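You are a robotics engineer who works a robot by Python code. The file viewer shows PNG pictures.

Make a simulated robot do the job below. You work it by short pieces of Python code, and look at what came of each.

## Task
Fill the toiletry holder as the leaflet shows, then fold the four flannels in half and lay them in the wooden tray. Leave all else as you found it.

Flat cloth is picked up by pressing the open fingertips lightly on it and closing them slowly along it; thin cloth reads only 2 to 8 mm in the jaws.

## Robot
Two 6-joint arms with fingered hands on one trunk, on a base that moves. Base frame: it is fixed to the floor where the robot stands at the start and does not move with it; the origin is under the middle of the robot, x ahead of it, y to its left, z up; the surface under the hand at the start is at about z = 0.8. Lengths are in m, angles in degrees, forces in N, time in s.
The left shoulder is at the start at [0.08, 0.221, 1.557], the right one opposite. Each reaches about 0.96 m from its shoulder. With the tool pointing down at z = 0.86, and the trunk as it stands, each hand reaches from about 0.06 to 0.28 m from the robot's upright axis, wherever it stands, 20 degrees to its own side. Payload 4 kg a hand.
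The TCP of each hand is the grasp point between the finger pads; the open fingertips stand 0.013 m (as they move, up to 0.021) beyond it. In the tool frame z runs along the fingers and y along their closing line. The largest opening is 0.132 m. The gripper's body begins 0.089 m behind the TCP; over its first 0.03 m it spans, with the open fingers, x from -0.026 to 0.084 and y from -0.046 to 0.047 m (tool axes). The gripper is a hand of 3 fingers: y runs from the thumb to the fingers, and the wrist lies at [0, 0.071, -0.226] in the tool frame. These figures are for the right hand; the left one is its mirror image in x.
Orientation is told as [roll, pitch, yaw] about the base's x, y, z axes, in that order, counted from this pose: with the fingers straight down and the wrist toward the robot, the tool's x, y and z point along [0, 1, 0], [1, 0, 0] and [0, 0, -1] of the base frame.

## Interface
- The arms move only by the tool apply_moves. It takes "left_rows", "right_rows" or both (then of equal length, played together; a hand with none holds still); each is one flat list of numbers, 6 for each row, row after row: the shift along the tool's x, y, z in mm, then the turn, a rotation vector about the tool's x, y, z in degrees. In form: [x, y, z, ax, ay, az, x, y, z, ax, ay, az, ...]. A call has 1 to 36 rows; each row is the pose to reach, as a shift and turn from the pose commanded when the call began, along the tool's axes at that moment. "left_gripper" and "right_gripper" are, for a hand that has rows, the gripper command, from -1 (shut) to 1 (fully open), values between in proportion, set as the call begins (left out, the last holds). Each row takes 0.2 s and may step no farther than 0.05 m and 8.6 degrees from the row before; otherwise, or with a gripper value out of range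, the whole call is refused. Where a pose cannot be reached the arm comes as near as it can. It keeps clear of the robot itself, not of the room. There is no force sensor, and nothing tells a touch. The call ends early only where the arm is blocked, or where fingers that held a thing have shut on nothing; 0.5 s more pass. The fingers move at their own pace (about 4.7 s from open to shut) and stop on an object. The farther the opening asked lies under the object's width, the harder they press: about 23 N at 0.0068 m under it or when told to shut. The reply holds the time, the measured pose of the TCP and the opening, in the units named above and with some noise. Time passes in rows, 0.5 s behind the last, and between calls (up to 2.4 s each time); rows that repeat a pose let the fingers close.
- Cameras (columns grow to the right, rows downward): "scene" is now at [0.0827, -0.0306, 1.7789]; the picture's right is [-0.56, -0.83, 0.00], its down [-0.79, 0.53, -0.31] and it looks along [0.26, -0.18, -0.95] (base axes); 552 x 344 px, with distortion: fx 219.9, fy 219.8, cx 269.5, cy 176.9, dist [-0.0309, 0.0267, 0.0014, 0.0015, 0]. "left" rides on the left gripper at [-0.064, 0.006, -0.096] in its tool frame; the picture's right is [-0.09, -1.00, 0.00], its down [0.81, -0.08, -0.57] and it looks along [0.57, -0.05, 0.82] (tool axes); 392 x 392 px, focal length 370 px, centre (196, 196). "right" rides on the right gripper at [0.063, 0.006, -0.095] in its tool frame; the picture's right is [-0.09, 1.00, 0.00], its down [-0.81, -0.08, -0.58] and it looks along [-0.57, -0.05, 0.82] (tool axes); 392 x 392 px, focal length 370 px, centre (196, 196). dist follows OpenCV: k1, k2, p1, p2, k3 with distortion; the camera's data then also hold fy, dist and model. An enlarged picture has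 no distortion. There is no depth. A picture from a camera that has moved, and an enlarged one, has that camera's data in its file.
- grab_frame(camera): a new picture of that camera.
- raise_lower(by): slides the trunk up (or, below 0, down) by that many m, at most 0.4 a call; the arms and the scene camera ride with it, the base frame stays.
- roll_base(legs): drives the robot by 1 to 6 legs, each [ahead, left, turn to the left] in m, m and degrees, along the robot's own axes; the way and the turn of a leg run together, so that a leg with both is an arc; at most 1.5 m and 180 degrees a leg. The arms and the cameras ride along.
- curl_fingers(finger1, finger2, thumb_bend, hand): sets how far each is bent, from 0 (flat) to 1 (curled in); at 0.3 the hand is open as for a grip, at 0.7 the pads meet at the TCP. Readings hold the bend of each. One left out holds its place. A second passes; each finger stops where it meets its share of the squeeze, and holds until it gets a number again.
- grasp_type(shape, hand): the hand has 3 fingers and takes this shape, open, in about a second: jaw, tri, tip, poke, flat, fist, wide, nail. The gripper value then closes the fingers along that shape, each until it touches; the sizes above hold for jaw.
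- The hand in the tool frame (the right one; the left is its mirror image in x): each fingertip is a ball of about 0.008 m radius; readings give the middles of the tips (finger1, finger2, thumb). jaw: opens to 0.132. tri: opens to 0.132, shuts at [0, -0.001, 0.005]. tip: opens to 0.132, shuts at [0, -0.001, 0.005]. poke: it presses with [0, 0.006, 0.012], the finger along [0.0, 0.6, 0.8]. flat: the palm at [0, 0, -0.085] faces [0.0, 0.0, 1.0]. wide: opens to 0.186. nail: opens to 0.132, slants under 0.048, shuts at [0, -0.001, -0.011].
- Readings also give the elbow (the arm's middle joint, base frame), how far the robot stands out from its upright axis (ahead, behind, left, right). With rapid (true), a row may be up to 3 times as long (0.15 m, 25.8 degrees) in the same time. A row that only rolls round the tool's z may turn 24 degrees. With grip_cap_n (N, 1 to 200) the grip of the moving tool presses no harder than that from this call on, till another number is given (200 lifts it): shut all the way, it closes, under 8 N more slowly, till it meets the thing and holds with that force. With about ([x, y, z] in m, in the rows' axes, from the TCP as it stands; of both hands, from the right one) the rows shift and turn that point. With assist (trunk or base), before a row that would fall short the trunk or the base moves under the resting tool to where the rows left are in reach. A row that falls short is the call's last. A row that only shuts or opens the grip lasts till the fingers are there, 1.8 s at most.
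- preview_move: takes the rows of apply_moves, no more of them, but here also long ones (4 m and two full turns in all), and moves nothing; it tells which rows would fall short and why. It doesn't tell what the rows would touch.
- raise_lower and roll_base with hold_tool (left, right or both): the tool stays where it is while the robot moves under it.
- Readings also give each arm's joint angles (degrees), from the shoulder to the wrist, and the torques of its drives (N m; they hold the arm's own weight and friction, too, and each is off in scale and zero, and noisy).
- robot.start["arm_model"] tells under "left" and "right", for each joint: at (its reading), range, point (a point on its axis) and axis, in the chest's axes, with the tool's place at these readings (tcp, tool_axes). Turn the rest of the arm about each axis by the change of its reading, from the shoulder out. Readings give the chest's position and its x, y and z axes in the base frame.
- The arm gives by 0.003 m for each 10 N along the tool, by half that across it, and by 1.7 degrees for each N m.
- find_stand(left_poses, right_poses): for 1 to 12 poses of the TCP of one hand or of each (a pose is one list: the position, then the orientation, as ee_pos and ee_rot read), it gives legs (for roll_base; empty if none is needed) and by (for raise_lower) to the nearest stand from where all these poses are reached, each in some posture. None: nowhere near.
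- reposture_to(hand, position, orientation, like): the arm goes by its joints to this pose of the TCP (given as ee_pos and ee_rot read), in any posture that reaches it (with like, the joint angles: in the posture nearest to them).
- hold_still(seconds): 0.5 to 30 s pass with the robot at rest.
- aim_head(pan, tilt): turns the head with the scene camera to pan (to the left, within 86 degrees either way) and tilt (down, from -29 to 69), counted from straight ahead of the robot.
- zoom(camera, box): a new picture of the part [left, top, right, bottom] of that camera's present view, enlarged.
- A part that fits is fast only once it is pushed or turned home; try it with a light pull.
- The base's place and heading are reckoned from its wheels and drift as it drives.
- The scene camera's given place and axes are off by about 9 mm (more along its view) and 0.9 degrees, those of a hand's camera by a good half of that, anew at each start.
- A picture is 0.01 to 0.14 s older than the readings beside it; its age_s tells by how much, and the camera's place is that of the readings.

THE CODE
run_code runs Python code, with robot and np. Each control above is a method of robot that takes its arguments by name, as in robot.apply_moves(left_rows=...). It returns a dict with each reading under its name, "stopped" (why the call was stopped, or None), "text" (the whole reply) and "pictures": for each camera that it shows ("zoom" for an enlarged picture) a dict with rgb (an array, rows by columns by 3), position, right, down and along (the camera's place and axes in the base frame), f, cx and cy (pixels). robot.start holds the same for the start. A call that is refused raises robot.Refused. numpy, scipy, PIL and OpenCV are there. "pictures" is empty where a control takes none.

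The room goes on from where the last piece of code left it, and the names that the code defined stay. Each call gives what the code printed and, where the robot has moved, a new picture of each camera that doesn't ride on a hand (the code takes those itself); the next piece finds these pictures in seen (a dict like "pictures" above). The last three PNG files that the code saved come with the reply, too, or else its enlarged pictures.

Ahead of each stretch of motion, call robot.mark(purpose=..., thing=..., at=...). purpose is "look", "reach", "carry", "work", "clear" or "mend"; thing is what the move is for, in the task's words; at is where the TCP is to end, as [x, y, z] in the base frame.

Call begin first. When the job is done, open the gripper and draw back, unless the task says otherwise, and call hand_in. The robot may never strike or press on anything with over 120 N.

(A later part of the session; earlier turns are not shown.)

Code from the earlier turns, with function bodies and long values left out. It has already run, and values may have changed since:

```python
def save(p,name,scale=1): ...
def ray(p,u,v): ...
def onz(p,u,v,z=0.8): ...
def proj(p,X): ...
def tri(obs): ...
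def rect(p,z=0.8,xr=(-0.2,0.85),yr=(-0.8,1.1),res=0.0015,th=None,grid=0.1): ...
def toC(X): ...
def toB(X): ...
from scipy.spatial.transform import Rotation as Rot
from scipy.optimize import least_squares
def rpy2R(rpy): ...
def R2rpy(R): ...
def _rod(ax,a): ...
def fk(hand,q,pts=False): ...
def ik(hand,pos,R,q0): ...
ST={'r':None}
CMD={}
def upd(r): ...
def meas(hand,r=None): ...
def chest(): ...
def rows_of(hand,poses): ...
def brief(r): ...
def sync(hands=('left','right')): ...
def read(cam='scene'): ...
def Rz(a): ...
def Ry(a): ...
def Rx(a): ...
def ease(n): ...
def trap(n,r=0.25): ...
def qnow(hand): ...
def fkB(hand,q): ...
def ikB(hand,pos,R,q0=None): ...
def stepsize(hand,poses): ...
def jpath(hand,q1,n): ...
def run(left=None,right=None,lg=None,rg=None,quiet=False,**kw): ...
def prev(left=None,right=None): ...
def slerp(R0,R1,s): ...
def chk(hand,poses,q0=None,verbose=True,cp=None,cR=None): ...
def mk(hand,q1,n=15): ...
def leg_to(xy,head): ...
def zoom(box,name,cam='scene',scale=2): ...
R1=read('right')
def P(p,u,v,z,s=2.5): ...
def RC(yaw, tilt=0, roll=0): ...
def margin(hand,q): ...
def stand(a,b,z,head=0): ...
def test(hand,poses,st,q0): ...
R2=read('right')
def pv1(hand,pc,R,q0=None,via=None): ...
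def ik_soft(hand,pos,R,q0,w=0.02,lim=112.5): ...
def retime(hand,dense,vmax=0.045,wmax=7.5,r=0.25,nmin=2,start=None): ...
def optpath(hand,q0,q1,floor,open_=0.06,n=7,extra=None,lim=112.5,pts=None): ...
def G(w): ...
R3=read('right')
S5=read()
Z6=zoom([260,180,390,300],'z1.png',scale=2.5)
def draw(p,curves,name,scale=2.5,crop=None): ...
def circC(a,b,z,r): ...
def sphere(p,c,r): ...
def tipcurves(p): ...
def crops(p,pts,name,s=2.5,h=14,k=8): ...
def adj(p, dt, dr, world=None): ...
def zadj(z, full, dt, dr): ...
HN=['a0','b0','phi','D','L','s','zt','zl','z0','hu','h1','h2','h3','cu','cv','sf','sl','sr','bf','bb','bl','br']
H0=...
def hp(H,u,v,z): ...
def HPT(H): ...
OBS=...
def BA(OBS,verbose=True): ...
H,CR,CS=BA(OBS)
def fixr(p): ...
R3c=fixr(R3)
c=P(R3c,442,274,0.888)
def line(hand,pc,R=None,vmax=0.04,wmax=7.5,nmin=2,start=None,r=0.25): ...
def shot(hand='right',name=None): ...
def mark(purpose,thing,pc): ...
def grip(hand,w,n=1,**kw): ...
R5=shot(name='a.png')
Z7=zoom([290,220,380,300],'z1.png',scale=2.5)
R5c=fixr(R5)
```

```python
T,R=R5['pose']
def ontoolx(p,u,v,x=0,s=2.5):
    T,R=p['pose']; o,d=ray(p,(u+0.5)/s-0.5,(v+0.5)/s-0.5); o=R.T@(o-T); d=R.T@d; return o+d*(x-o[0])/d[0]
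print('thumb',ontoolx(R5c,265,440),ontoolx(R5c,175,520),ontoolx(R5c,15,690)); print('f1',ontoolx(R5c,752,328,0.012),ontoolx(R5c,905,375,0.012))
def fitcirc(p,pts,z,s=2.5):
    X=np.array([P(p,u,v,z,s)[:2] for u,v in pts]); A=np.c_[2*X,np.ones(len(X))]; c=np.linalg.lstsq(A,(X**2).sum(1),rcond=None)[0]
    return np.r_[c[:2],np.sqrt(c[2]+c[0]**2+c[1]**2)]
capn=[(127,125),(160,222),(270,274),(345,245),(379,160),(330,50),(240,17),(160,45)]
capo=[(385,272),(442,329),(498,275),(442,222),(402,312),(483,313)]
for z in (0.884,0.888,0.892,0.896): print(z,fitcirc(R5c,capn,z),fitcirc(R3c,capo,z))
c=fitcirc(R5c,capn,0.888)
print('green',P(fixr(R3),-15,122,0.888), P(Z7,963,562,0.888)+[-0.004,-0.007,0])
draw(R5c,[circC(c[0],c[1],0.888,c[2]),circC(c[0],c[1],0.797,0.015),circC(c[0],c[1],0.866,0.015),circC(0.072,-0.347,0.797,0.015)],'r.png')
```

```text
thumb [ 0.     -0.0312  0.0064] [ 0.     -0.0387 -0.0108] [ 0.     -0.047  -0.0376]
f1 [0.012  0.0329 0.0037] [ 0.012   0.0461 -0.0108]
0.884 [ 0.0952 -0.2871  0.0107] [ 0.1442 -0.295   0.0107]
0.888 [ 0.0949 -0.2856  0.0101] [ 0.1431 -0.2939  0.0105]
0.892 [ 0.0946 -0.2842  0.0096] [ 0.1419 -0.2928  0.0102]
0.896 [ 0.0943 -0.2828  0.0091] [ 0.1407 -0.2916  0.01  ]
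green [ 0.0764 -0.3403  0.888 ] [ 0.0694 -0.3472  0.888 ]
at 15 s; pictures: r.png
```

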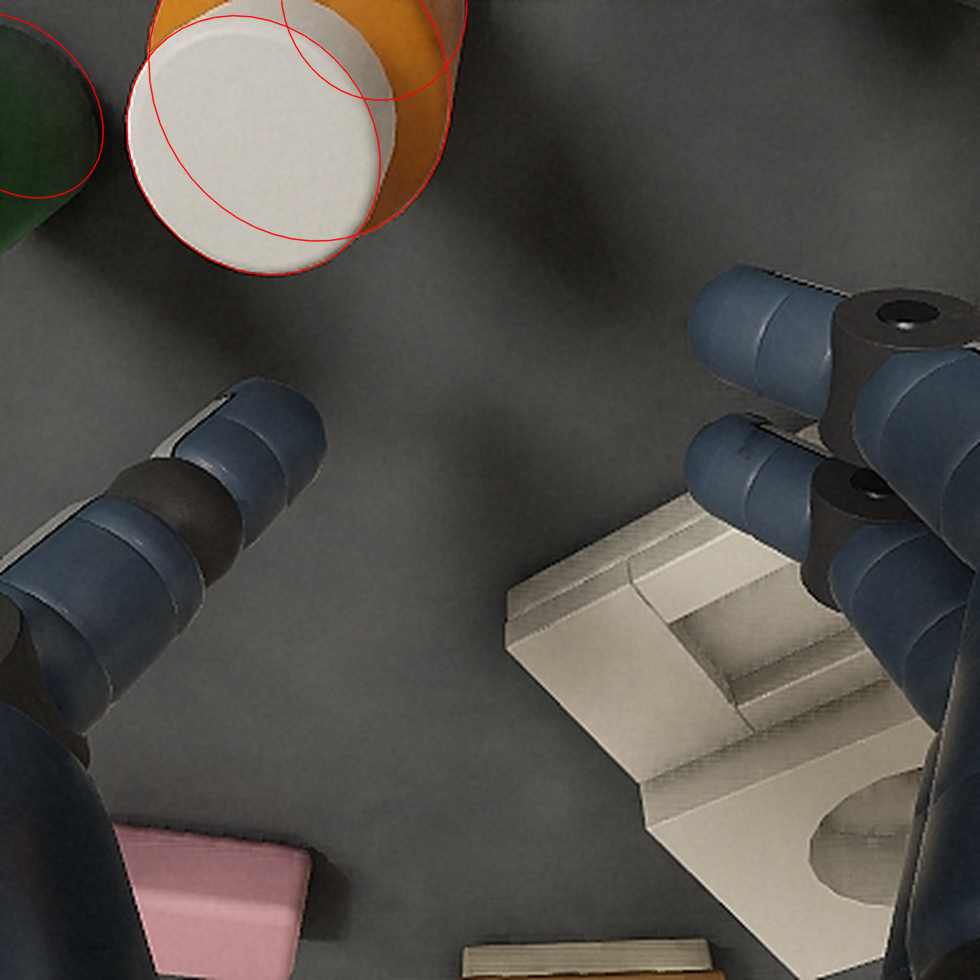

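```python
def smooth(hand,wps,rad=0.02,start=None,vmax=0.04,wmax=7.5,r=0.2,nmin=2):
    # wps: list of (counter position, R); corners are rounded
    s=start or CMD[hand]; W=[(np.array(s[0]),s[1])]+[(toB(p_),R) for p_,R in wps]; dense=[]
    def mix(A,B,f): return (A[0]*(1-f)+B[0]*f,slerp(A[1],B[1],f))
    for i in range(1,len(W)-1):
        la=np.linalg.norm(W[i][0]-W[i-1][0]); lb=np.linalg.norm(W[i+1][0]-W[i][0]); rr=rad[i-1] if hasattr(rad,'__len__') else rad
        A=mix(W[i],W[i-1],min(0.5,rr/max(la,1e-6))); B=mix(W[i],W[i+1],min(0.5,rr/max(lb,1e-6)))
        for t in np.linspace(0,1,9): dense.append(mix(mix(A,W[i],t),mix(W[i],B,t),t))
    dense.append(W[-1])
    return retime(hand,dense,vmax,wmax,r=r,start=s,nmin=nmin)
mark('mend','orange bottle',(0.095,-0.286,0.863))
PR=smooth('right',[((0.142,-0.294,0.915),RC(58)),((0.0965,-0.2855,0.915),RC(32)),((0.0965,-0.2855,0.862),RC(30))],rad=0.015,vmax=0.025)
for p_,R in PR: print(toC(p_),R2rpy(R).round(0))
chk('right',PR); prev(None,PR)
```

```text
[ 0.1433 -0.294   0.8697] [-0.  0. 37.]
[ 0.1427 -0.294   0.8896] [-0.  0. 37.]
[ 0.1379 -0.2932  0.9116] [-0.  0. 33.]
[ 0.1254 -0.2909  0.915 ] [ 0.  0. 26.]
[ 0.1127 -0.2885  0.915 ] [ 0.  0. 19.]
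[ 0.1002 -0.2862  0.9113] [ 0.  0. 12.]
[ 0.0965 -0.2855  0.8886] [0. 0. 9.]
[ 0.0965 -0.2855  0.8687] [0. 0. 8.]
[ 0.0965 -0.2855  0.862 ] [0. 0. 8.]
right worst 0.0000 min [  20.  -23.    0.  100.  -39. -106.  -77.] max [ 26. -20.   0. 110. -33. -89. -56.] maxstep [2. 1. 0. 4. 2. 4. 5.]
every row is in reach
right fingertips at the last pose, as now bent (base frame): [[0.01, -0.284, 0.858], [0.013, -0.307, 0.858], [-0.057, -0.305, 0.859]]
at 15 s; pictures: scene
```

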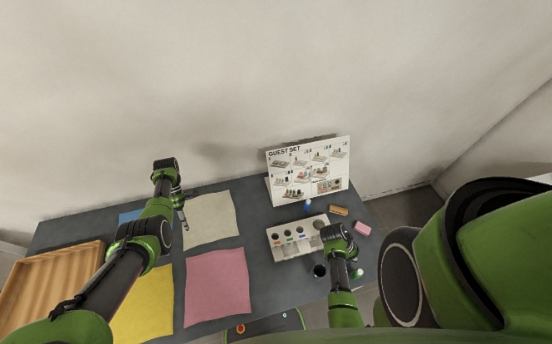

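```python
r=run(right=PR)
R6=shot(); R6c=fixr(R6)
draw(R6c,[circC(0.095,-0.286,0.887,0.0103),circC(0.095,-0.286,0.797,0.015),circC(0.095,-0.286,0.866,0.015)],'r.png')
```

```text
t=17.5 stopped=None
 left C=[0.475  0.2902 0.9417] rot=[0.0, 0.2, -22.4] w=0.1319 q=[0.0, 39.5, 0.0, 35.9, 0.0, -115.4, 0.0]
 right C=[ 0.0935 -0.2858  0.8636] rot=[0.0, 0.1, 7.9] w=0.0513 q=[26.6, -22.1, 0.0, 100.6, -33.2, -101.0, -56.6]
 base [-0.0882, 0.1124, -22.3] chest z 1.557
  err right [-3.  -0.3  1.6] mm 0.2 deg
at 17 s; pictures: scene, r.png
```

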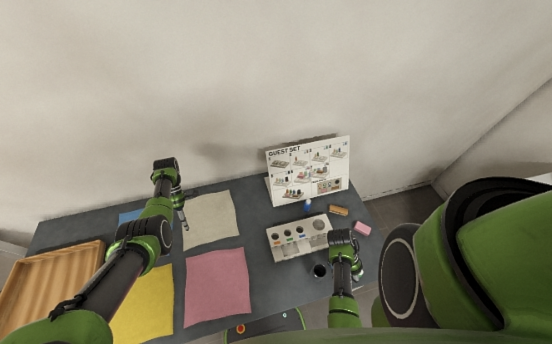

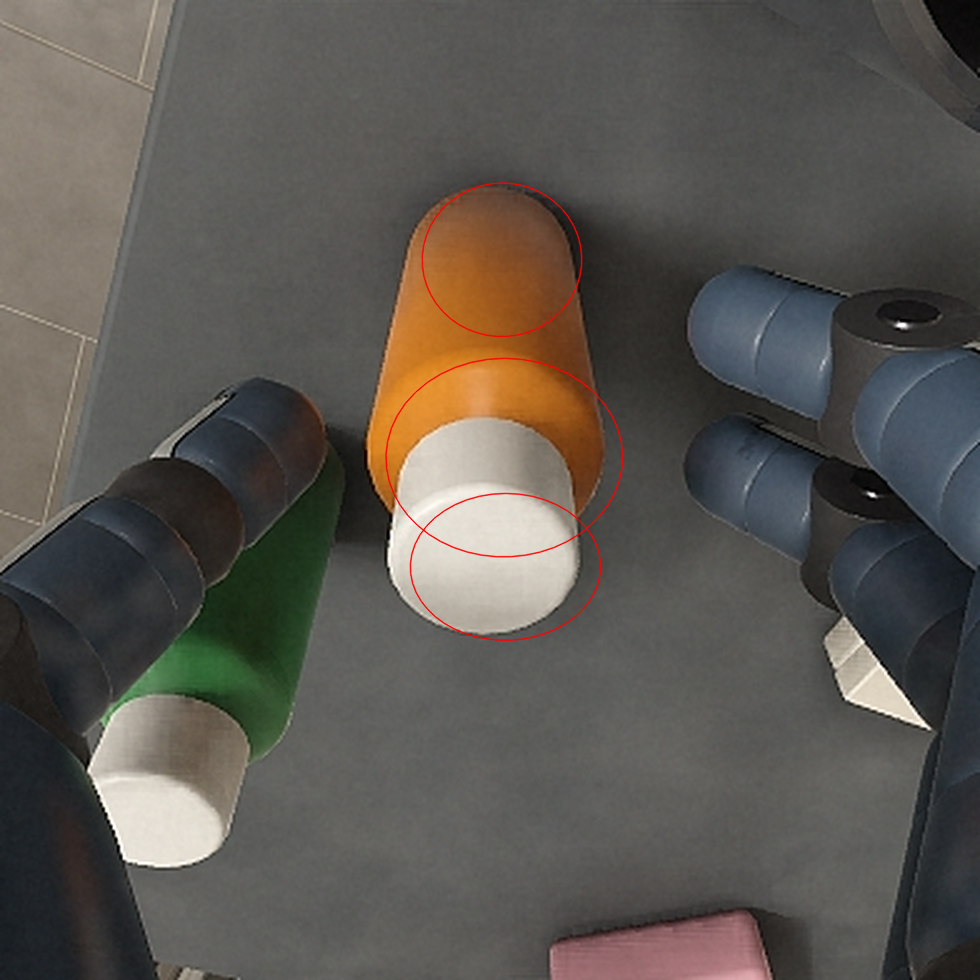

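```python
CMD['right']=(CMD['right'][0]+toB((-0.0025,-0.0006,0.0013)),CMD['right'][1])
mark('reach','orange bottle',(0.094,-0.286,0.863))
r=grip('right',0,grip_cap_n=12); print(r['right_fingertips'])
R7=shot(); R7c=fixr(R7); save(R7,'r.png',2.5)
PR=smooth('right',[((0.096,-0.285,0.925),RC(32)),((0.235,-0.25,0.925),RC(75)),((0.3134,-0.0716,0.925),RC(97)),((0.3134,-0.0716,0.905),RC(100))],rad=[0.03,0.08,0.015])
for p_,R in PR: print(toC(p_),R2rpy(R).round(0))
chk('right',PR); prev(None,PR)
```

```text
t=19.3 stopped=None
 left C=[0.475  0.2902 0.9417] rot=[0.0, 0.2, -22.4] w=0.1319 q=[0.0, 39.5, 0.0, 35.9, 0.0, -115.4, 0.0]
 right C=[ 0.0937 -0.2858  0.8634] rot=[0.0, 0.1, 7.9] w=0.0255 q=[26.6, -22.1, 0.0, 100.6, -33.2, -101.0, -56.6]
 base [-0.0882, 0.1124, -22.3] chest z 1.557
  err right [-0.3  0.3  0.1] mm 0.2 deg
[[0.0122, 0.0197, 0.0045], [-0.0119, 0.02, 0.0043], [-0.0005, -0.0199, 0.0027]]
[ 0.0942 -0.286   0.8697] [0. 0. 8.]
[ 0.0948 -0.2856  0.8891] [0. 0. 9.]
[ 0.1037 -0.2831  0.918 ] [ 0.  0. 12.]
[ 0.1267 -0.2773  0.925 ] [ 0.  0. 19.]
[ 0.1501 -0.2714  0.925 ] [ 0.  0. 26.]
[ 0.1736 -0.265   0.925 ] [ 0.  0. 34.]
[ 0.1972 -0.2556  0.925 ] [ 0.  0. 41.]
[ 0.2211 -0.2397  0.925 ] [ 0.  0. 48.]
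[ 0.2452 -0.2145  0.925 ] [ 0.  0. 55.]
[ 0.2649 -0.1813  0.925 ] [ 0.  0. 61.]
[ 0.2807 -0.146   0.925 ] [ 0.  0. 66.]
[ 0.2963 -0.1106  0.925 ] [ 0.  0. 70.]
[ 0.3092 -0.0811  0.9247] [ 0.  0. 74.]
[ 0.3134 -0.0716  0.9114] [ 0.  0. 77.]
[ 0.3134 -0.0716  0.905 ] [ 0.  0. 78.]
right worst 0.0000 min [ -23.  -23.    0.   88.  -39. -108.  -80.] max [ 26.   0.   0. 110. -33. -97. -57.] maxstep [6. 3. 0. 5. 1. 3. 4.]
every row is in reach
right fingertips at the last pose, as now bent (base frame): [[0.255, -0.163, 0.901], [0.278, -0.168, 0.901], [0.258, -0.204, 0.903]]
at 19 s; pictures: scene, r.png
```

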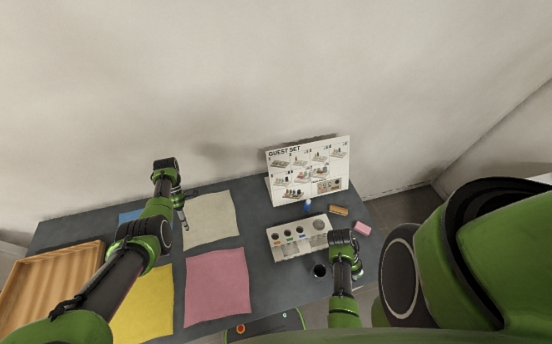

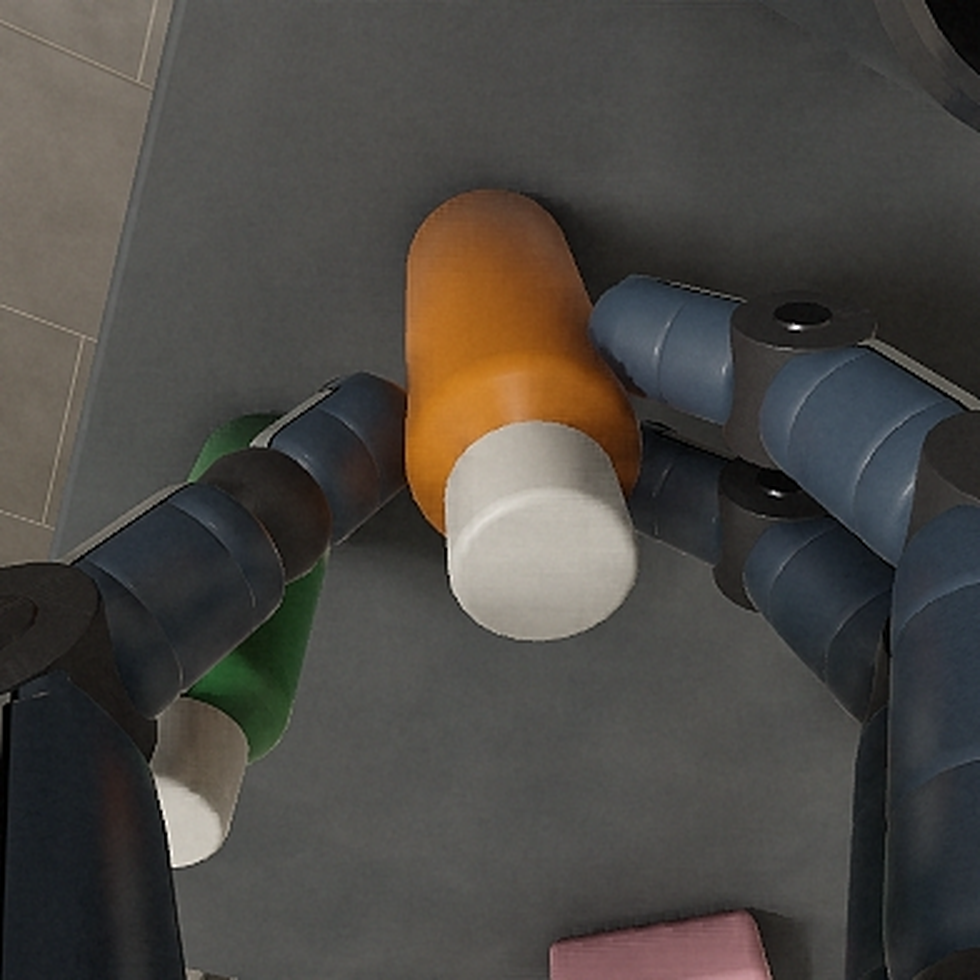

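```python
def fitcirc_tool(p,pts,z,rfix=None,s=2.5):
    T,R=p['pose']; X=[]
    for u,v in pts:
        o,d=ray(p,(u+0.5)/s-0.5,(v+0.5)/s-0.5); o=R.T@(o-T); d=R.T@d; X.append((o+d*(z-o[2])/d[2])[:2])
    X=np.array(X); A=np.c_[2*X,np.ones(len(X))]; c=np.linalg.lstsq(A,(X**2).sum(1),rcond=None)[0]
    out=np.r_[c[:2],np.sqrt(c[2]+c[0]**2+c[1]**2)]
    if rfix: out=np.r_[least_squares(lambda c:np.linalg.norm(X-c,axis=1)-rfix,out[:2]).x,rfix]
    return out
def circT(p,c,z,r,ax=(0,0,1)):
    T,R=p['pose']; ax=np.array(ax,float); ax/=np.linalg.norm(ax); u=np.cross([0,1,0],ax); u/=np.linalg.norm(u); v=np.cross(ax,u)
    return [T+R@(np.array([c[0],c[1],z])+r*(u*np.cos(t)+v*np.sin(t))) for t in np.linspace(0,2*np.pi,48)]
b0=fitcirc_tool(R6c,[(410,248),(425,213),(455,192),(490,185),(525,192),(555,216),(570,250)],0.0665,0.015); t0=fitcirc_tool(R6c,[(389,560),(420,615),(485,633),(550,612),(579,560),(485,486)],-0.0235)
b1=fitcirc_tool(R7c,[(407,262),(420,222),(450,197),(490,189),(525,197),(553,220)],0.0665,0.015); t1=fitcirc_tool(R7c,[(448,565),(475,620),(540,640),(605,618),(637,565),(540,489)],-0.0235)
print(b0,t0,b1,t1)
ax=np.r_[b1[:2]-t1[:2],0.09]; print(np.degrees(ax[:2]/0.09))
draw(R7c,[circT(R7c,b1,0.0665,0.015,ax),circT(R7c,t1,-0.0235,t1[2],ax),circT(R7c,t1[:2]+ax[:2]*0.021/0.09,-0.0025,0.015,ax)],'r.png')
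```

```text
[-0.0009 -0.001   0.015 ] [ 0.0003 -0.0011  0.0102] [-0.0016 -0.0016  0.015 ] [-0.0009  0.005   0.0104]
[-0.4485 -4.1892]
at 19 s; pictures: r.png
```

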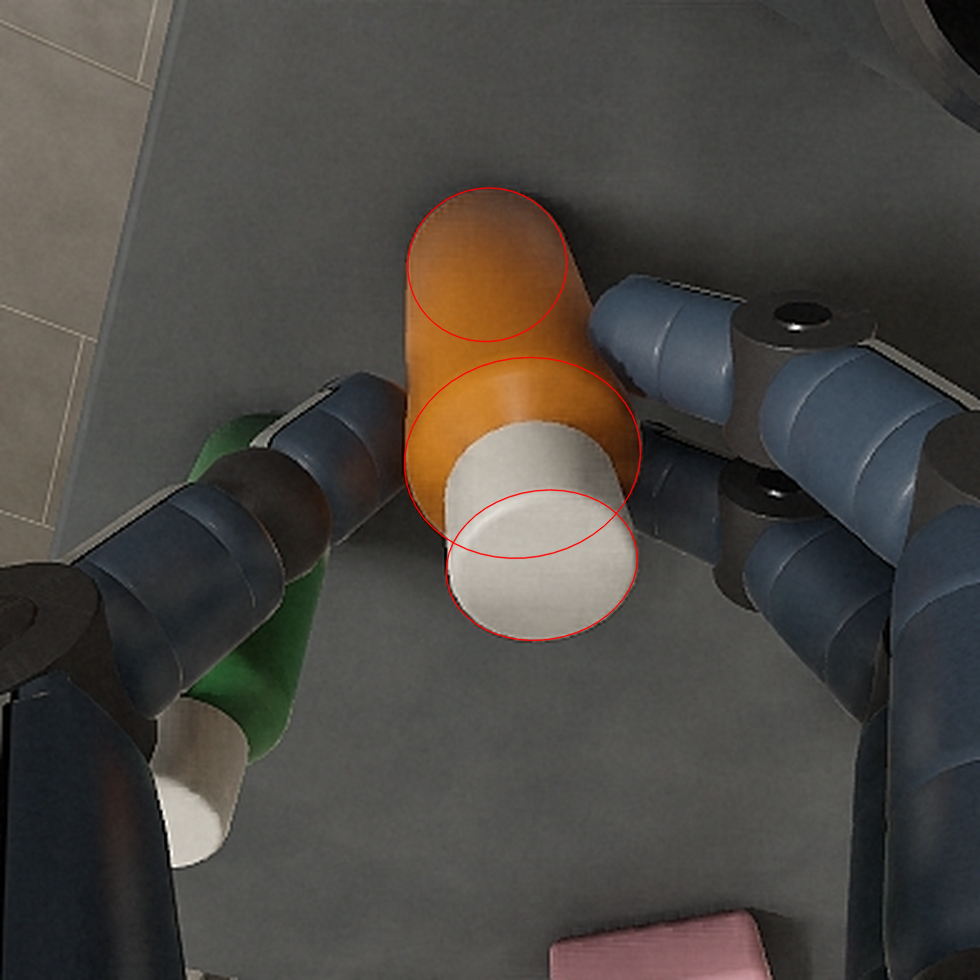

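```python
def align(ax):
    ax=np.array(ax,float); ax/=np.linalg.norm(ax); v=np.cross(ax,[0,0,1.]); n=np.linalg.norm(v)
    return np.eye(3) if n<1e-9 else Rot.from_rotvec(v/n*np.arcsin(n)).as_matrix()
def place_pose(target,yaw,bt,ax):
    R=RC(yaw)@align(ax); return toC(toB(target)-R@np.array(bt)),R
bt=np.r_[b1[:2],0.0665]
pc,Rp=place_pose((0.3134,-0.0716,0.839),100,bt,ax); print(pc)
PR=smooth('right',[((0.096,-0.285,0.925),RC(32)),((0.235,-0.25,0.925),RC(75)),((pc[0],pc[1],0.925),RC(97)@align(ax)),(pc,Rp)],rad=[0.03,0.08,0.015])
o,w=chk('right',PR)
mark('carry','orange bottle',pc-[0,0,0.03])
if w<1e-3 and np.abs(o[:,5]).max()<113.5:
    r=run(right=PR); R8=shot(name='r.png')
```

```text
[ 0.3129 -0.075   0.9055]
right worst 0.0000 min [ -20.  -23.    0.   89.  -39. -108.  -81.] max [ 26.  -1.   0. 110. -33. -95. -57.] maxstep [6. 3. 0. 5. 1. 3. 4.]
t=22.8 stopped=None
 left C=[0.4749 0.2904 0.9415] rot=[0.0, 0.2, -22.4] w=0.1319 q=[0.0, 39.2, 0.0, 36.4, 0.0, -115.6, 0.0]
 right C=[ 0.3121 -0.0742  0.9065] rot=[0.6, -4.3, 77.6] w=0.0253 q=[-20.5, -1.3, 0.0, 90.4, -35.2, -95.8, -81.1]
 base [-0.0882, 0.1124, -22.3] chest z 1.557
  err right [-0.8  0.7  1. ] mm 0.2 deg
at 23 s; pictures: scene, r.png
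```

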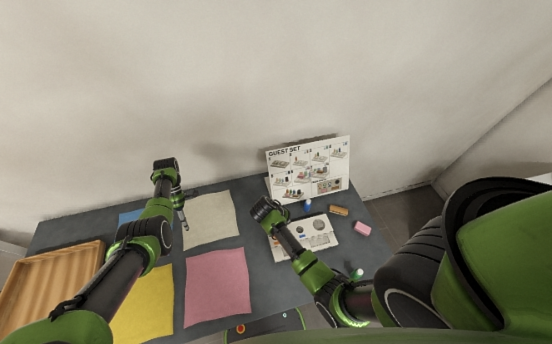

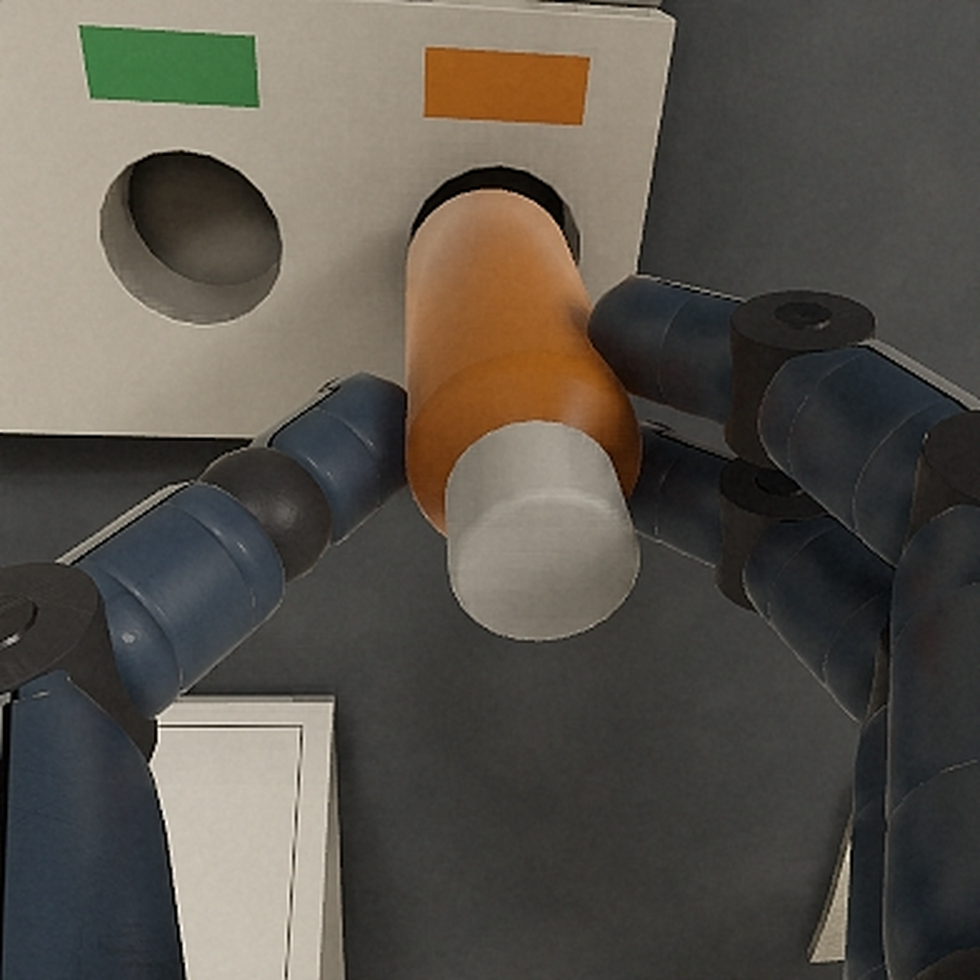

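```python
R8c=fixr(R8)
h1p=[(411,228),(437,188),(468,170),(500,166),(530,173),(565,202),(579,238),(580,258)]
h2p=[(100,222),(112,175),(150,154),(182,150),(225,163),(265,198),(283,245),(268,295),(235,318),(203,324),(150,308),(115,272)]
for z in (0.827,0.829,0.831): print(z,fitcirc(R8c,h1p,z),fitcirc(R8c,h2p,z))
c1=fitcirc(R8c,h1p,0.828); c2=fitcirc(R8c,h2p,0.828)
px=lambda p,X:tuple((proj(p,toB(X))[0]+0.5)*2.5-0.5)
OBS.append(dict(p=R8,kind='r',pts=dict(h1=px(R8c,(c1[0],c1[1],0.828)),h2=px(R8c,(c2[0],c2[1],0.828)),TL=(675,17))))
OBS.append(dict(p=R5,kind='r',pts=dict(FR=(505,650),TR=(646,829),bFR=(669,623),bBR=(735,708),FRb=(508,590))))
H,CR,CS=BA(OBS)
R8c=fixr(R8)
b1=fitcirc_tool(R8c,[(407,262),(420,222),(450,197),(490,189),(525,197),(553,220)],0.8634-H['z0'],0.015)
T,R=R8['pose']; print('bottom',toC(T+R@np.r_[b1[:2],0.8634-H['z0']]),'hole',fitcirc(R8c,h1p,H['zt']))
```

```text
0.827 [ 0.3149 -0.0682  0.0175] [ 0.3154 -0.1275  0.0174]
0.829 [ 0.3142 -0.0684  0.0173] [ 0.3146 -0.1271  0.0172]
0.831 [ 0.3135 -0.0686  0.0171] [ 0.3139 -0.1266  0.017 ]
0.38
0.28
0.41
0.46
0.3
0.59
{'a0': 0.2068, 'b0': -0.042, 'phi': 0.0108, 'D': 0.1492, 'L': 0.299, 's': 0.0599, 'zt': 0.8258, 'zl': 0.8131, 'z0': 0.7926, 'hu': 0.1047, 'h1': 0.0288, 'h2': 0.0886, 'h3': 0.1485, 'cu': 0.1047, 'cv': 0.2413, 'sf': 0.0095, 'sl': 0.0433, 'sr': 0.1146, 'bf': 0.0149, 'bb': 0.048, 'bl': 0.1735, 'br': 0.2651}
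cr [-0.0012  0.0003 -0.007   0.0024 -0.0043 -0.0046] [0.0011 0.0017 0.0021 0.0025 0.0034 0.003 ] 
cs [ 0.0021  0.0002 -0.001  -0.0038  0.0048  0.0011] dw [-0.001   0.0009  0.0012]
{'h1': array([ 0.3119, -0.0697,  0.8258]), 'h2': array([ 0.3125, -0.1295,  0.8258]), 'h3': array([ 0.3132, -0.1894,  0.8258]), 'hc': array([ 0.3142, -0.2821,  0.8258])}
bottom [ 0.311  -0.0718  0.8357] hole [ 0.3122 -0.0695  0.0176]
at 23 s; pictures: none, as the robot has not moved
```

```python
c2=fitcirc(R8c,h2p,H['zt'])
fl=[(129,185),(134,220),(152,252),(185,277),(225,285),(260,278)]
for z in (0.796,0.799,0.802,0.805,0.808):
    print(z,np.round([np.linalg.norm(P(R8c,u,v,z)[:2]-c2[:2])-c2[2] for u,v in fl],4))
```

```text
0.796 [0.0018 0.0027 0.0037 0.004  0.0034 0.0029]
0.799 [0.001  0.0016 0.0023 0.0026 0.0022 0.002 ]
0.802 [0.0003 0.0005 0.001  0.0012 0.001  0.0012]
0.805 [-0.0004 -0.0006 -0.0003 -0.0002 -0.0002  0.0004]
0.808 [-0.001  -0.0016 -0.0017 -0.0015 -0.0013 -0.0004]
at 23 s; pictures: none, as the robot has not moved
```

```python
c=toC(CMD['right'][0]); m=toC(meas('right')[0]); d=np.array([0.0012,0.0023,0])
zt_=0.8757-(m[2]-c[2])
PR=smooth('right',[(c+d+[0,0,-0.004],Rp),((c[0]+d[0],c[1]+d[1],zt_),Rp)],rad=0.002,vmax=0.009)
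mark('carry','orange bottle',(c[0]+d[0],c[1]+d[1],zt_))
r=run(right=PR); R9=shot(name='r.png')
```

```text
t=24.3 stopped=None
 left C=[0.4751 0.2905 0.9414] rot=[0.0, 0.2, -22.4] w=0.1319 q=[0.0, 39.3, 0.0, 36.3, 0.0, -115.6, 0.0]
 right C=[ 0.3135 -0.0724  0.8754] rot=[0.5, -4.3, 77.5] w=0.0239 q=[-20.6, -0.2, 0.0, 84.0, -34.9, -91.4, -77.8]
 base [-0.0882, 0.1124, -22.3] chest z 1.557
  err right [-0.6  0.3  0.7] mm 0.2 deg
at 24 s; pictures: scene, r.png
```

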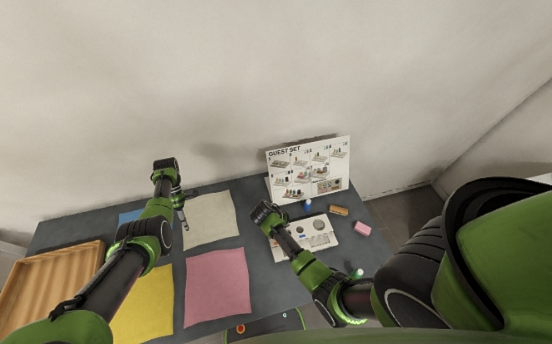

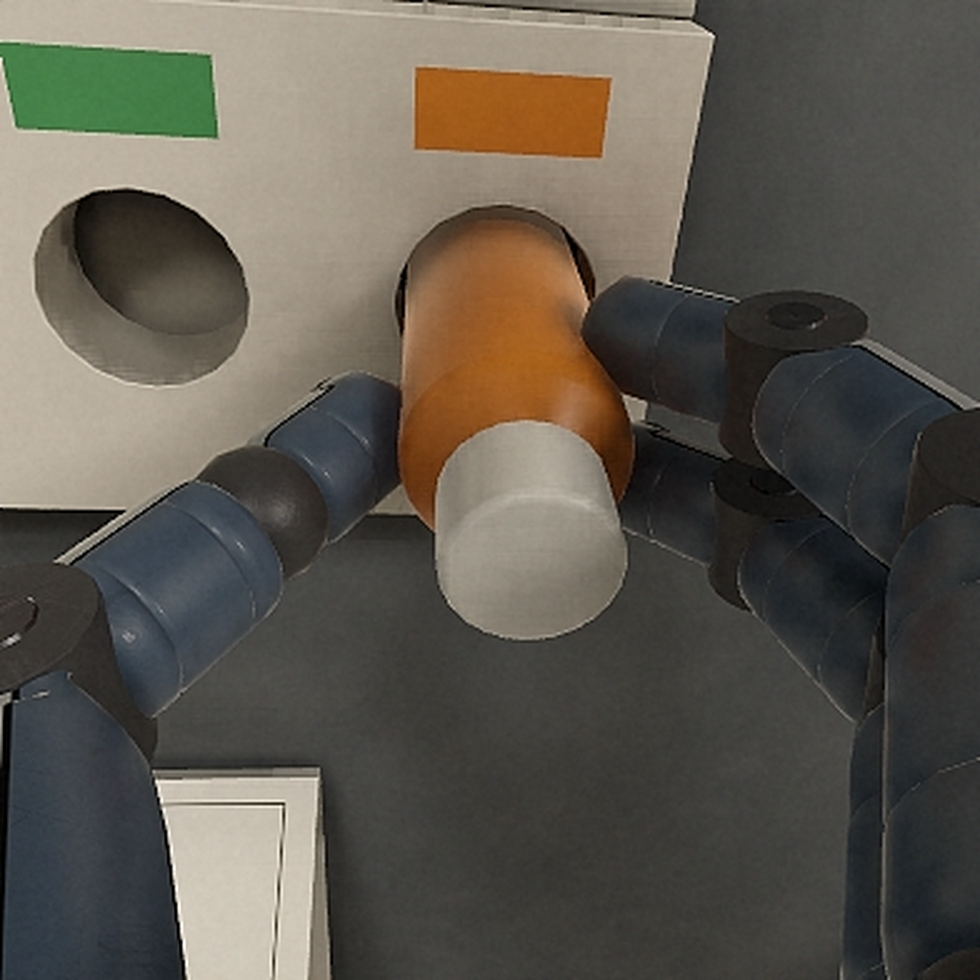

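```python
R6c=fixr(R6); ZC=H['z0']+0.0925
gp=[(100,790),(135,775),(175,780),(210,800),(226,832),(205,858),(165,867),(125,860)]
print([fitcirc(R6c,gp,z) for z in (0.883,0.887)], fitcirc_tool(R6c,[(389,560),(420,615),(485,633),(550,612),(579,560),(485,486)],-0.0235))
g=fitcirc(R6c,gp,0.886)
def tcp_for(obj,yaw,off=(-0.001,0.003)):
    return toC(toB(obj)-RC(yaw)@np.r_[off,0])
mark('clear','orange bottle',toC(CMD['right'][0])+[0,0,0.05])
r=grip('right',0.05,quiet=True)
c=toC(CMD['right'][0]); tg=tcp_for((g[0],g[1],0.925),30); print(tg)
PR=smooth('right',[((c[0],c[1],0.94),RC(100)),((0.21,-0.24,0.94),RC(70)),((tg[0],tg[1],0.94),RC(31)),(tg,RC(30))],rad=[0.025,0.08,0.012],vmax=0.045)
o,w=chk('right',PR)
mark('reach','green bottle',(tg[0],tg[1],0.863))
if w<1e-3 and np.abs(o[:,5]).max()<113.5:
    r=run(right=PR,rg=G(0.055)); R10=shot(name='r.png')
```

```text
[array([ 0.0686, -0.3505,  0.0105]), array([ 0.0684, -0.3443,  0.01  ])] [ 0.0037 -0.002   0.0102]
[ 0.0653 -0.3465  0.925 ]
right worst 0.0000 min [ -22.  -23.    0.   84.  -39. -104.  -82.] max [ 43.   0.   0. 114. -36. -92. -76.] maxstep [8. 4. 0. 7. 2. 6. 2.]
t=28.9 stopped=None
 left C=[0.475  0.2902 0.9417] rot=[0.0, 0.2, -22.4] w=0.1319 q=[0.0, 39.5, 0.0, 35.9, 0.0, -115.4, 0.0]
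 right C=[ 0.0649 -0.3464  0.9249] rot=[-0.1, -0.2, 7.8] w=0.0543 q=[43.6, -22.6, 0.0, 111.5, -38.5, -99.4, -76.5]
 base [-0.0882, 0.1124, -22.3] chest z 1.557
  err right [-0.4  0.1 -0.1] mm 0.2 deg
at 29 s; pictures: scene, r.png
```

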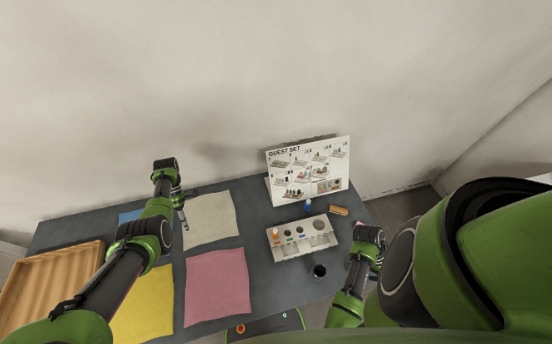

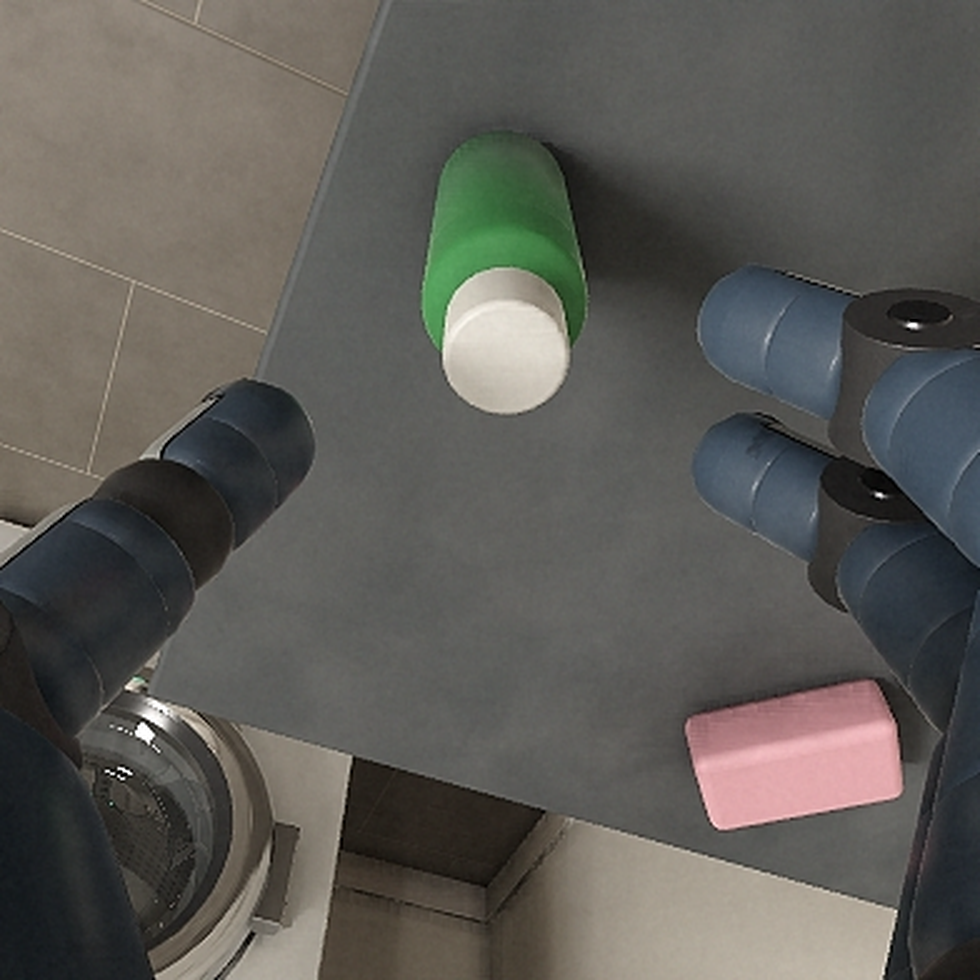

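```python
R10c=fixr(R10); R7c=fixr(R7)
gp2=[(443,355),(458,395),(506,414),(552,398),(570,355),(506,299)]
gb=[(443,172),(455,150),(475,135),(502,130),(530,136),(552,153),(562,175)]
for z in (0.880,0.883,0.886): print(z,fitcirc(R10c,gp2,z),fitcirc(R6c,gp,z),fitcirc(fixr(R5),capn,z),fitcirc(R6c,[(389,560),(420,615),(485,633),(550,612),(579,560),(485,486)],z))
print('base',toC(R10['pose'][0]+R10['pose'][1]@np.r_[fitcirc_tool(R10c,gb,0.925-H['z0'],0.015)[:2],0]))
for zc in (0.883,0.886):
    t1=fitcirc_tool(R7c,[(448,565),(475,620),(540,640),(605,618),(637,565),(540,489)],0.8634-zc); b1=fitcirc_tool(R7c,[(407,262),(420,222),(450,197),(490,189),(525,197),(553,220)],0.8634-H['z0'],0.015)
    print(t1,b1,'nest',t1[:2]+(b1[:2]-t1[:2])*0.026/0.092)
```

```text
0.88 [ 0.0687 -0.3521  0.0111] [ 0.0687 -0.3551  0.0109] [ 0.0921 -0.2877  0.0112] [ 0.0923 -0.2889  0.0111]
0.883 [ 0.068  -0.3507  0.0109] [ 0.0686 -0.3505  0.0105] [ 0.0919 -0.2866  0.0108] [ 0.0913 -0.2867  0.0107]
0.886 [ 0.0673 -0.3494  0.0107] [ 0.0684 -0.3458  0.0101] [ 0.0917 -0.2855  0.0104] [ 0.0903 -0.2844  0.0104]
base [ 0.0672 -0.35    0.9249]
[-0.0008  0.004   0.0109] [ 0.0004 -0.0028  0.015 ] nest [-0.0004  0.0021]
[0.0017 0.004  0.0105] [ 0.0004 -0.0028  0.015 ] nest [0.0014 0.0021]
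at 29 s; pictures: none, as the robot has not moved
```

```python
ZCAP=0.883; ZG=0.860
tg=tcp_for((0.068,-0.3505,ZG),30,(0,0.002))
r=run(right=smooth('right',[((tg[0],tg[1],0.905),RC(30)),(tg,RC(30))],rad=0.01,vmax=0.025),rg=G(0.047))
R11=shot(); R11c=fixr(R11)
def bottle(c): return [circC(c[0],c[1],ZCAP,0.0108),circC(c[0],c[1],H['z0'],0.015),circC(c[0],c[1],0.862,0.015)]
draw(R11c,bottle((0.068,-0.3505)),'r.png')
```

```text
t=30.3 stopped=None
 left C=[0.4749 0.2902 0.9417] rot=[0.0, 0.2, -22.4] w=0.1319 q=[0.0, 39.5, 0.0, 35.9, 0.0, -115.4, 0.0]
 right C=[ 0.0661 -0.3514  0.8597] rot=[-0.1, -0.1, 7.9] w=0.0467 q=[44.2, -19.8, 0.0, 98.4, -38.1, -90.8, -70.6]
 base [-0.0882, 0.1124, -22.3] chest z 1.557
  err right [-0.2  0.1 -0.3] mm 0.2 deg
at 30 s; pictures: scene, r.png
```

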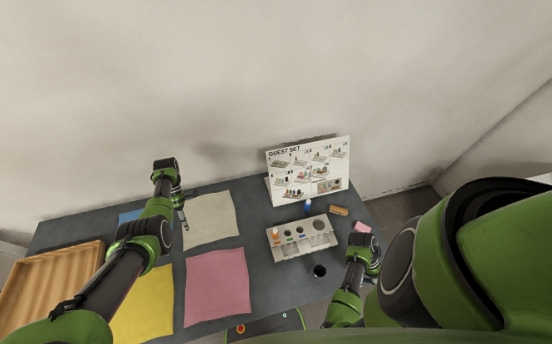

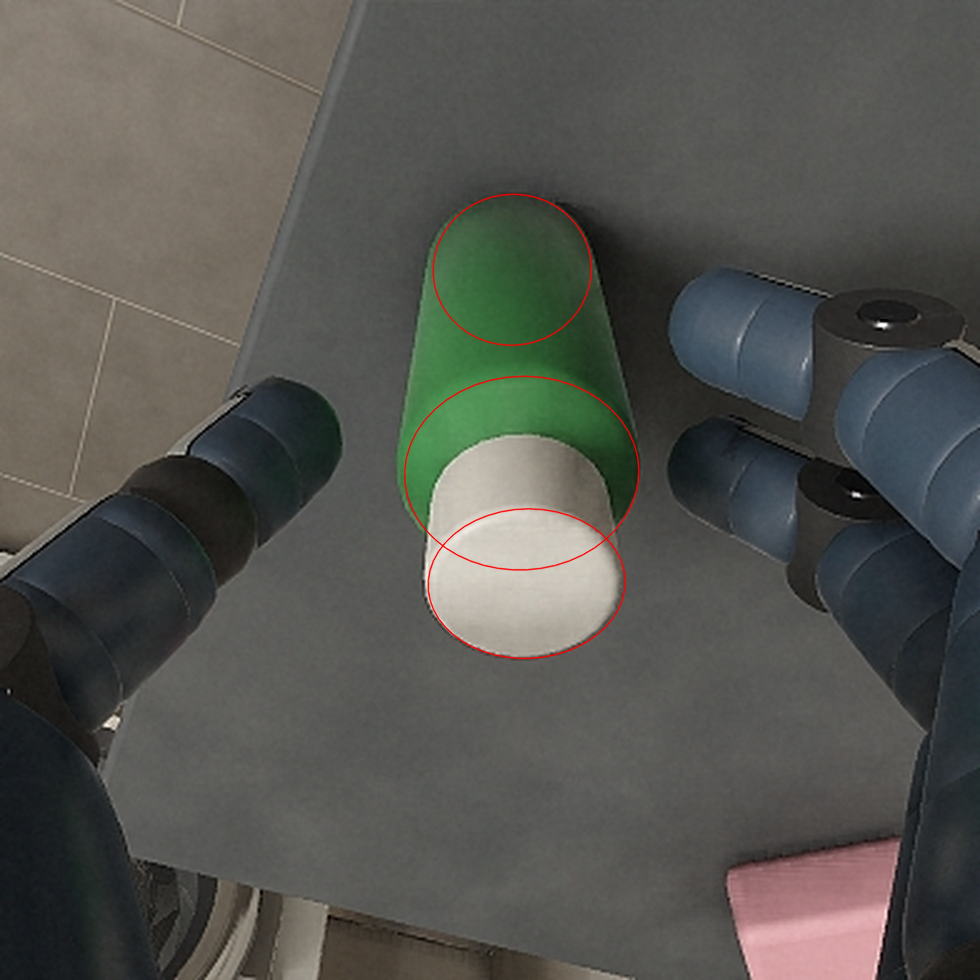

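```python
r=grip('right',0,grip_cap_n=12); print(r['right_fingertips'])
R12=shot(); R12c=fixr(R12); draw(R12c,bottle((0.068,-0.3505)),'r.png')
```

```text
t=32.0 stopped=None
 left C=[0.4749 0.2902 0.9417] rot=[0.0, 0.2, -22.4] w=0.1319 q=[0.0, 39.5, 0.0, 35.9, 0.0, -115.4, 0.0]
 right C=[ 0.0658 -0.3513  0.8594] rot=[-0.1, -0.1, 7.9] w=0.0243 q=[44.2, -19.8, 0.0, 98.3, -38.1, -90.8, -70.6]
 base [-0.0882, 0.1124, -22.3] chest z 1.557
  err right [-0.4  0.2 -0.6] mm 0.2 deg
[[0.0116, 0.0189, 0.0051], [-0.0124, 0.0202, 0.0052], [-0.0009, -0.0213, 0.0042]]
at 32 s; pictures: scene, r.png
```

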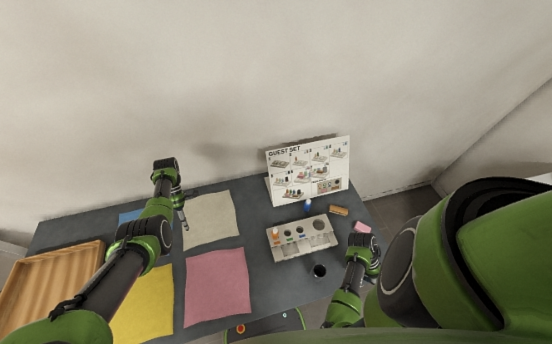

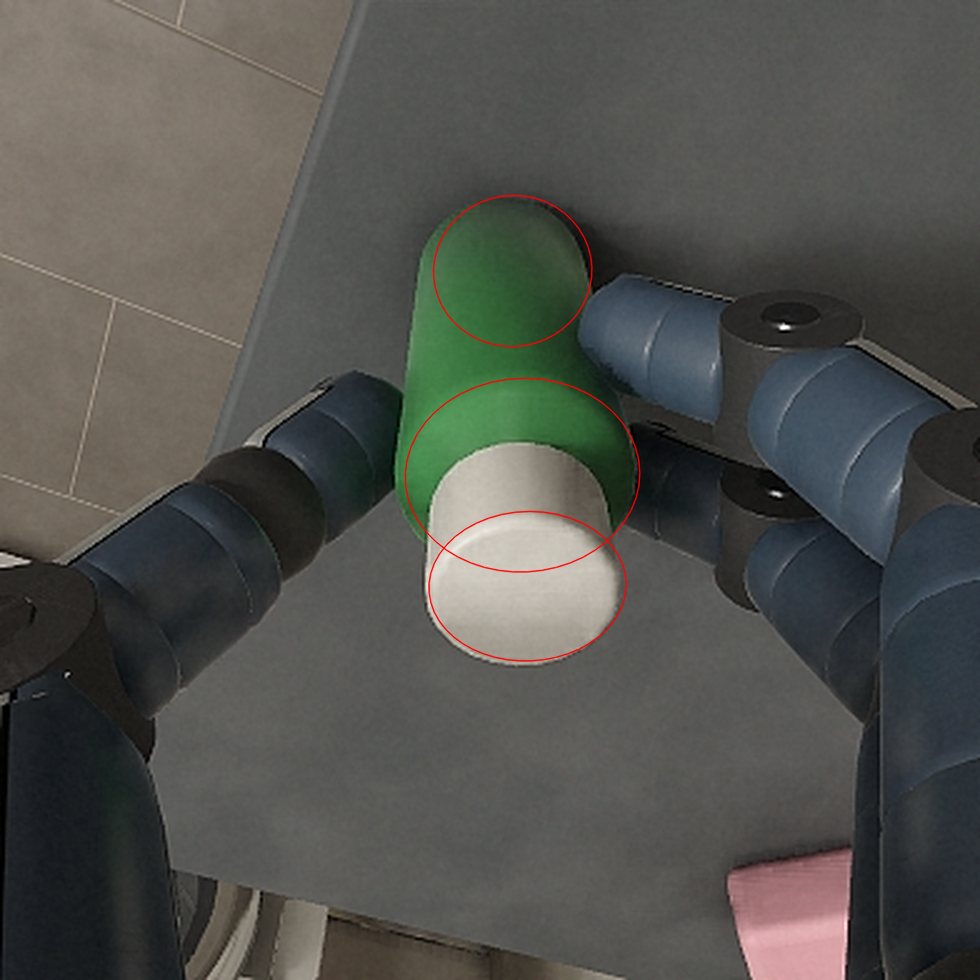

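```python
def held(p,bot,cap,zg):
    zb=zg-H['z0']; zc=zg-ZCAP
    b=fitcirc_tool(p,bot,zb,0.015); t=fitcirc_tool(p,cap,zc); ax=np.r_[b[:2]-t[:2],zb-zc]
    print('bottom',b,'top',t,'lean',np.degrees(ax[:2]/ax[2]))
    return np.r_[b[:2],zb],ax
bt,ax=held(R12c,[(421,258),(436,226),(465,205),(503,196),(540,202),(567,223),(583,258)],[(425,590),(455,645),(523,666),(592,645),(622,590),(523,515)],0.8595)
hole=toC(HPT(H)['h2']); print(hole)
pc,Rp=place_pose((hole[0],hole[1],H['zt']+0.009),90,bt,ax); print(pc)
c=toC(CMD['right'][0])
PR=smooth('right',[((c[0]+0.003,c[1],0.922),RC(32)),((0.235,-0.265,0.922),RC(70)),((pc[0],pc[1],0.922),RC(88)@align(ax)),(pc,Rp)],rad=[0.03,0.08,0.015],vmax=0.045)
o,w=chk('right',PR)
mark('carry','green bottle',pc-[0,0,0.03])
if w<1e-3 and np.abs(o[:,5]).max()<113.5:
    r=run(right=PR); R13=shot(); R13c=fixr(R13)
    draw(R13c,[circT(R13c,bt,bt[2],0.015,ax)]+[circC(*toC(HPT(H)[k]),0.0175) for k in ('h2','h3')],'r.png')
```

```text
bottom [0.     0.0003 0.015 ] top [-0.0012  0.0019  0.0109] lean [ 0.7853 -1.0113]
[ 0.3125 -0.1295  0.8258]
[ 0.3116 -0.131   0.9017]
right worst 0.0000 min [ -14.  -21.    0.   89.  -39. -100.  -80.] max [ 43.  -2.   0. 109. -38. -93. -71.] maxstep [8. 3. 0. 5. 0. 4. 3.]
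t=35.3 stopped=None
 left C=[0.4749 0.2904 0.9416] rot=[0.0, 0.2, -22.4] w=0.1319 q=[0.0, 39.3, 0.0, 36.3, 0.0, -115.6, 0.0]
 right C=[ 0.3109 -0.1304  0.902 ] rot=[-0.9, -1.1, 67.8] w=0.0241 q=[-13.9, -2.7, 0.0, 90.6, -38.1, -96.2, -77.2]
 base [-0.0882, 0.1124, -22.3] chest z 1.557
  err right [-0.7  0.6  0.3] mm 0.2 deg
at 35 s; pictures: scene, r.png
```

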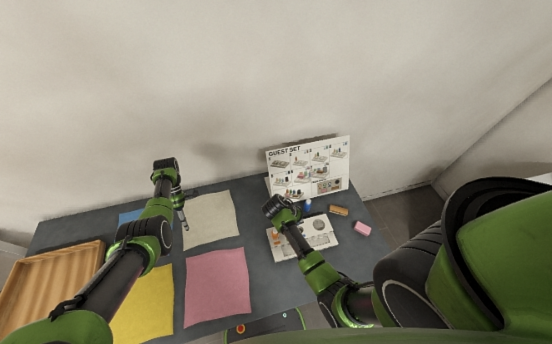

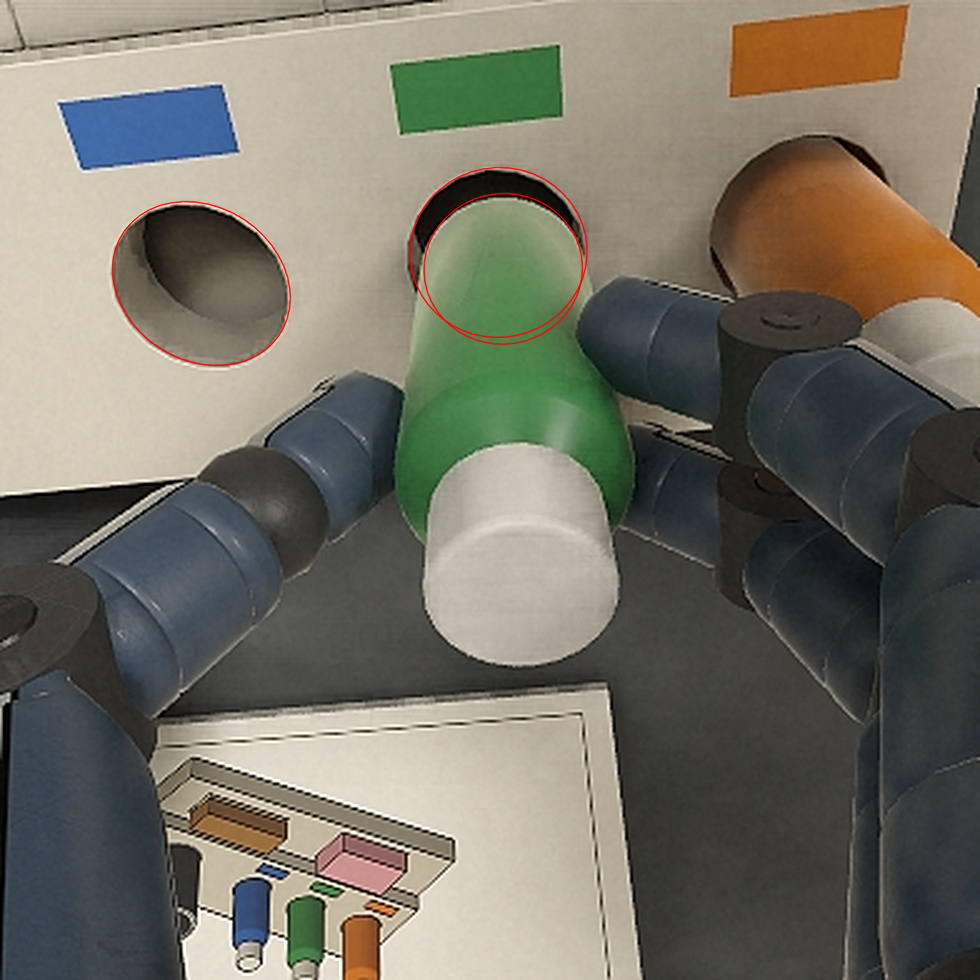

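```python
c=toC(CMD['right'][0]); d=np.array([0.001,-0.001,0]); zt_=0.872
PR=smooth('right',[(c+d+[0,0,-0.004],Rp),((c[0]+d[0],c[1]+d[1],zt_),Rp)],rad=0.002,vmax=0.009)
r=run(right=PR); R14=shot(name='r.png')
```

```text
t=36.7 stopped=None
 left C=[0.4752 0.2905 0.9415] rot=[0.0, 0.2, -22.4] w=0.1319 q=[0.0, 39.3, 0.0, 36.3, 0.0, -115.6, 0.0]
 right C=[ 0.3123 -0.1315  0.8724] rot=[-0.8, -1.1, 67.7] w=0.0241 q=[-13.7, -1.6, 0.0, 84.5, -37.9, -92.2, -74.3]
 base [-0.0882, 0.1124, -22.3] chest z 1.557
  err right [-0.3  0.4  0.4] mm 0.1 deg
at 37 s; pictures: scene, r.png
```

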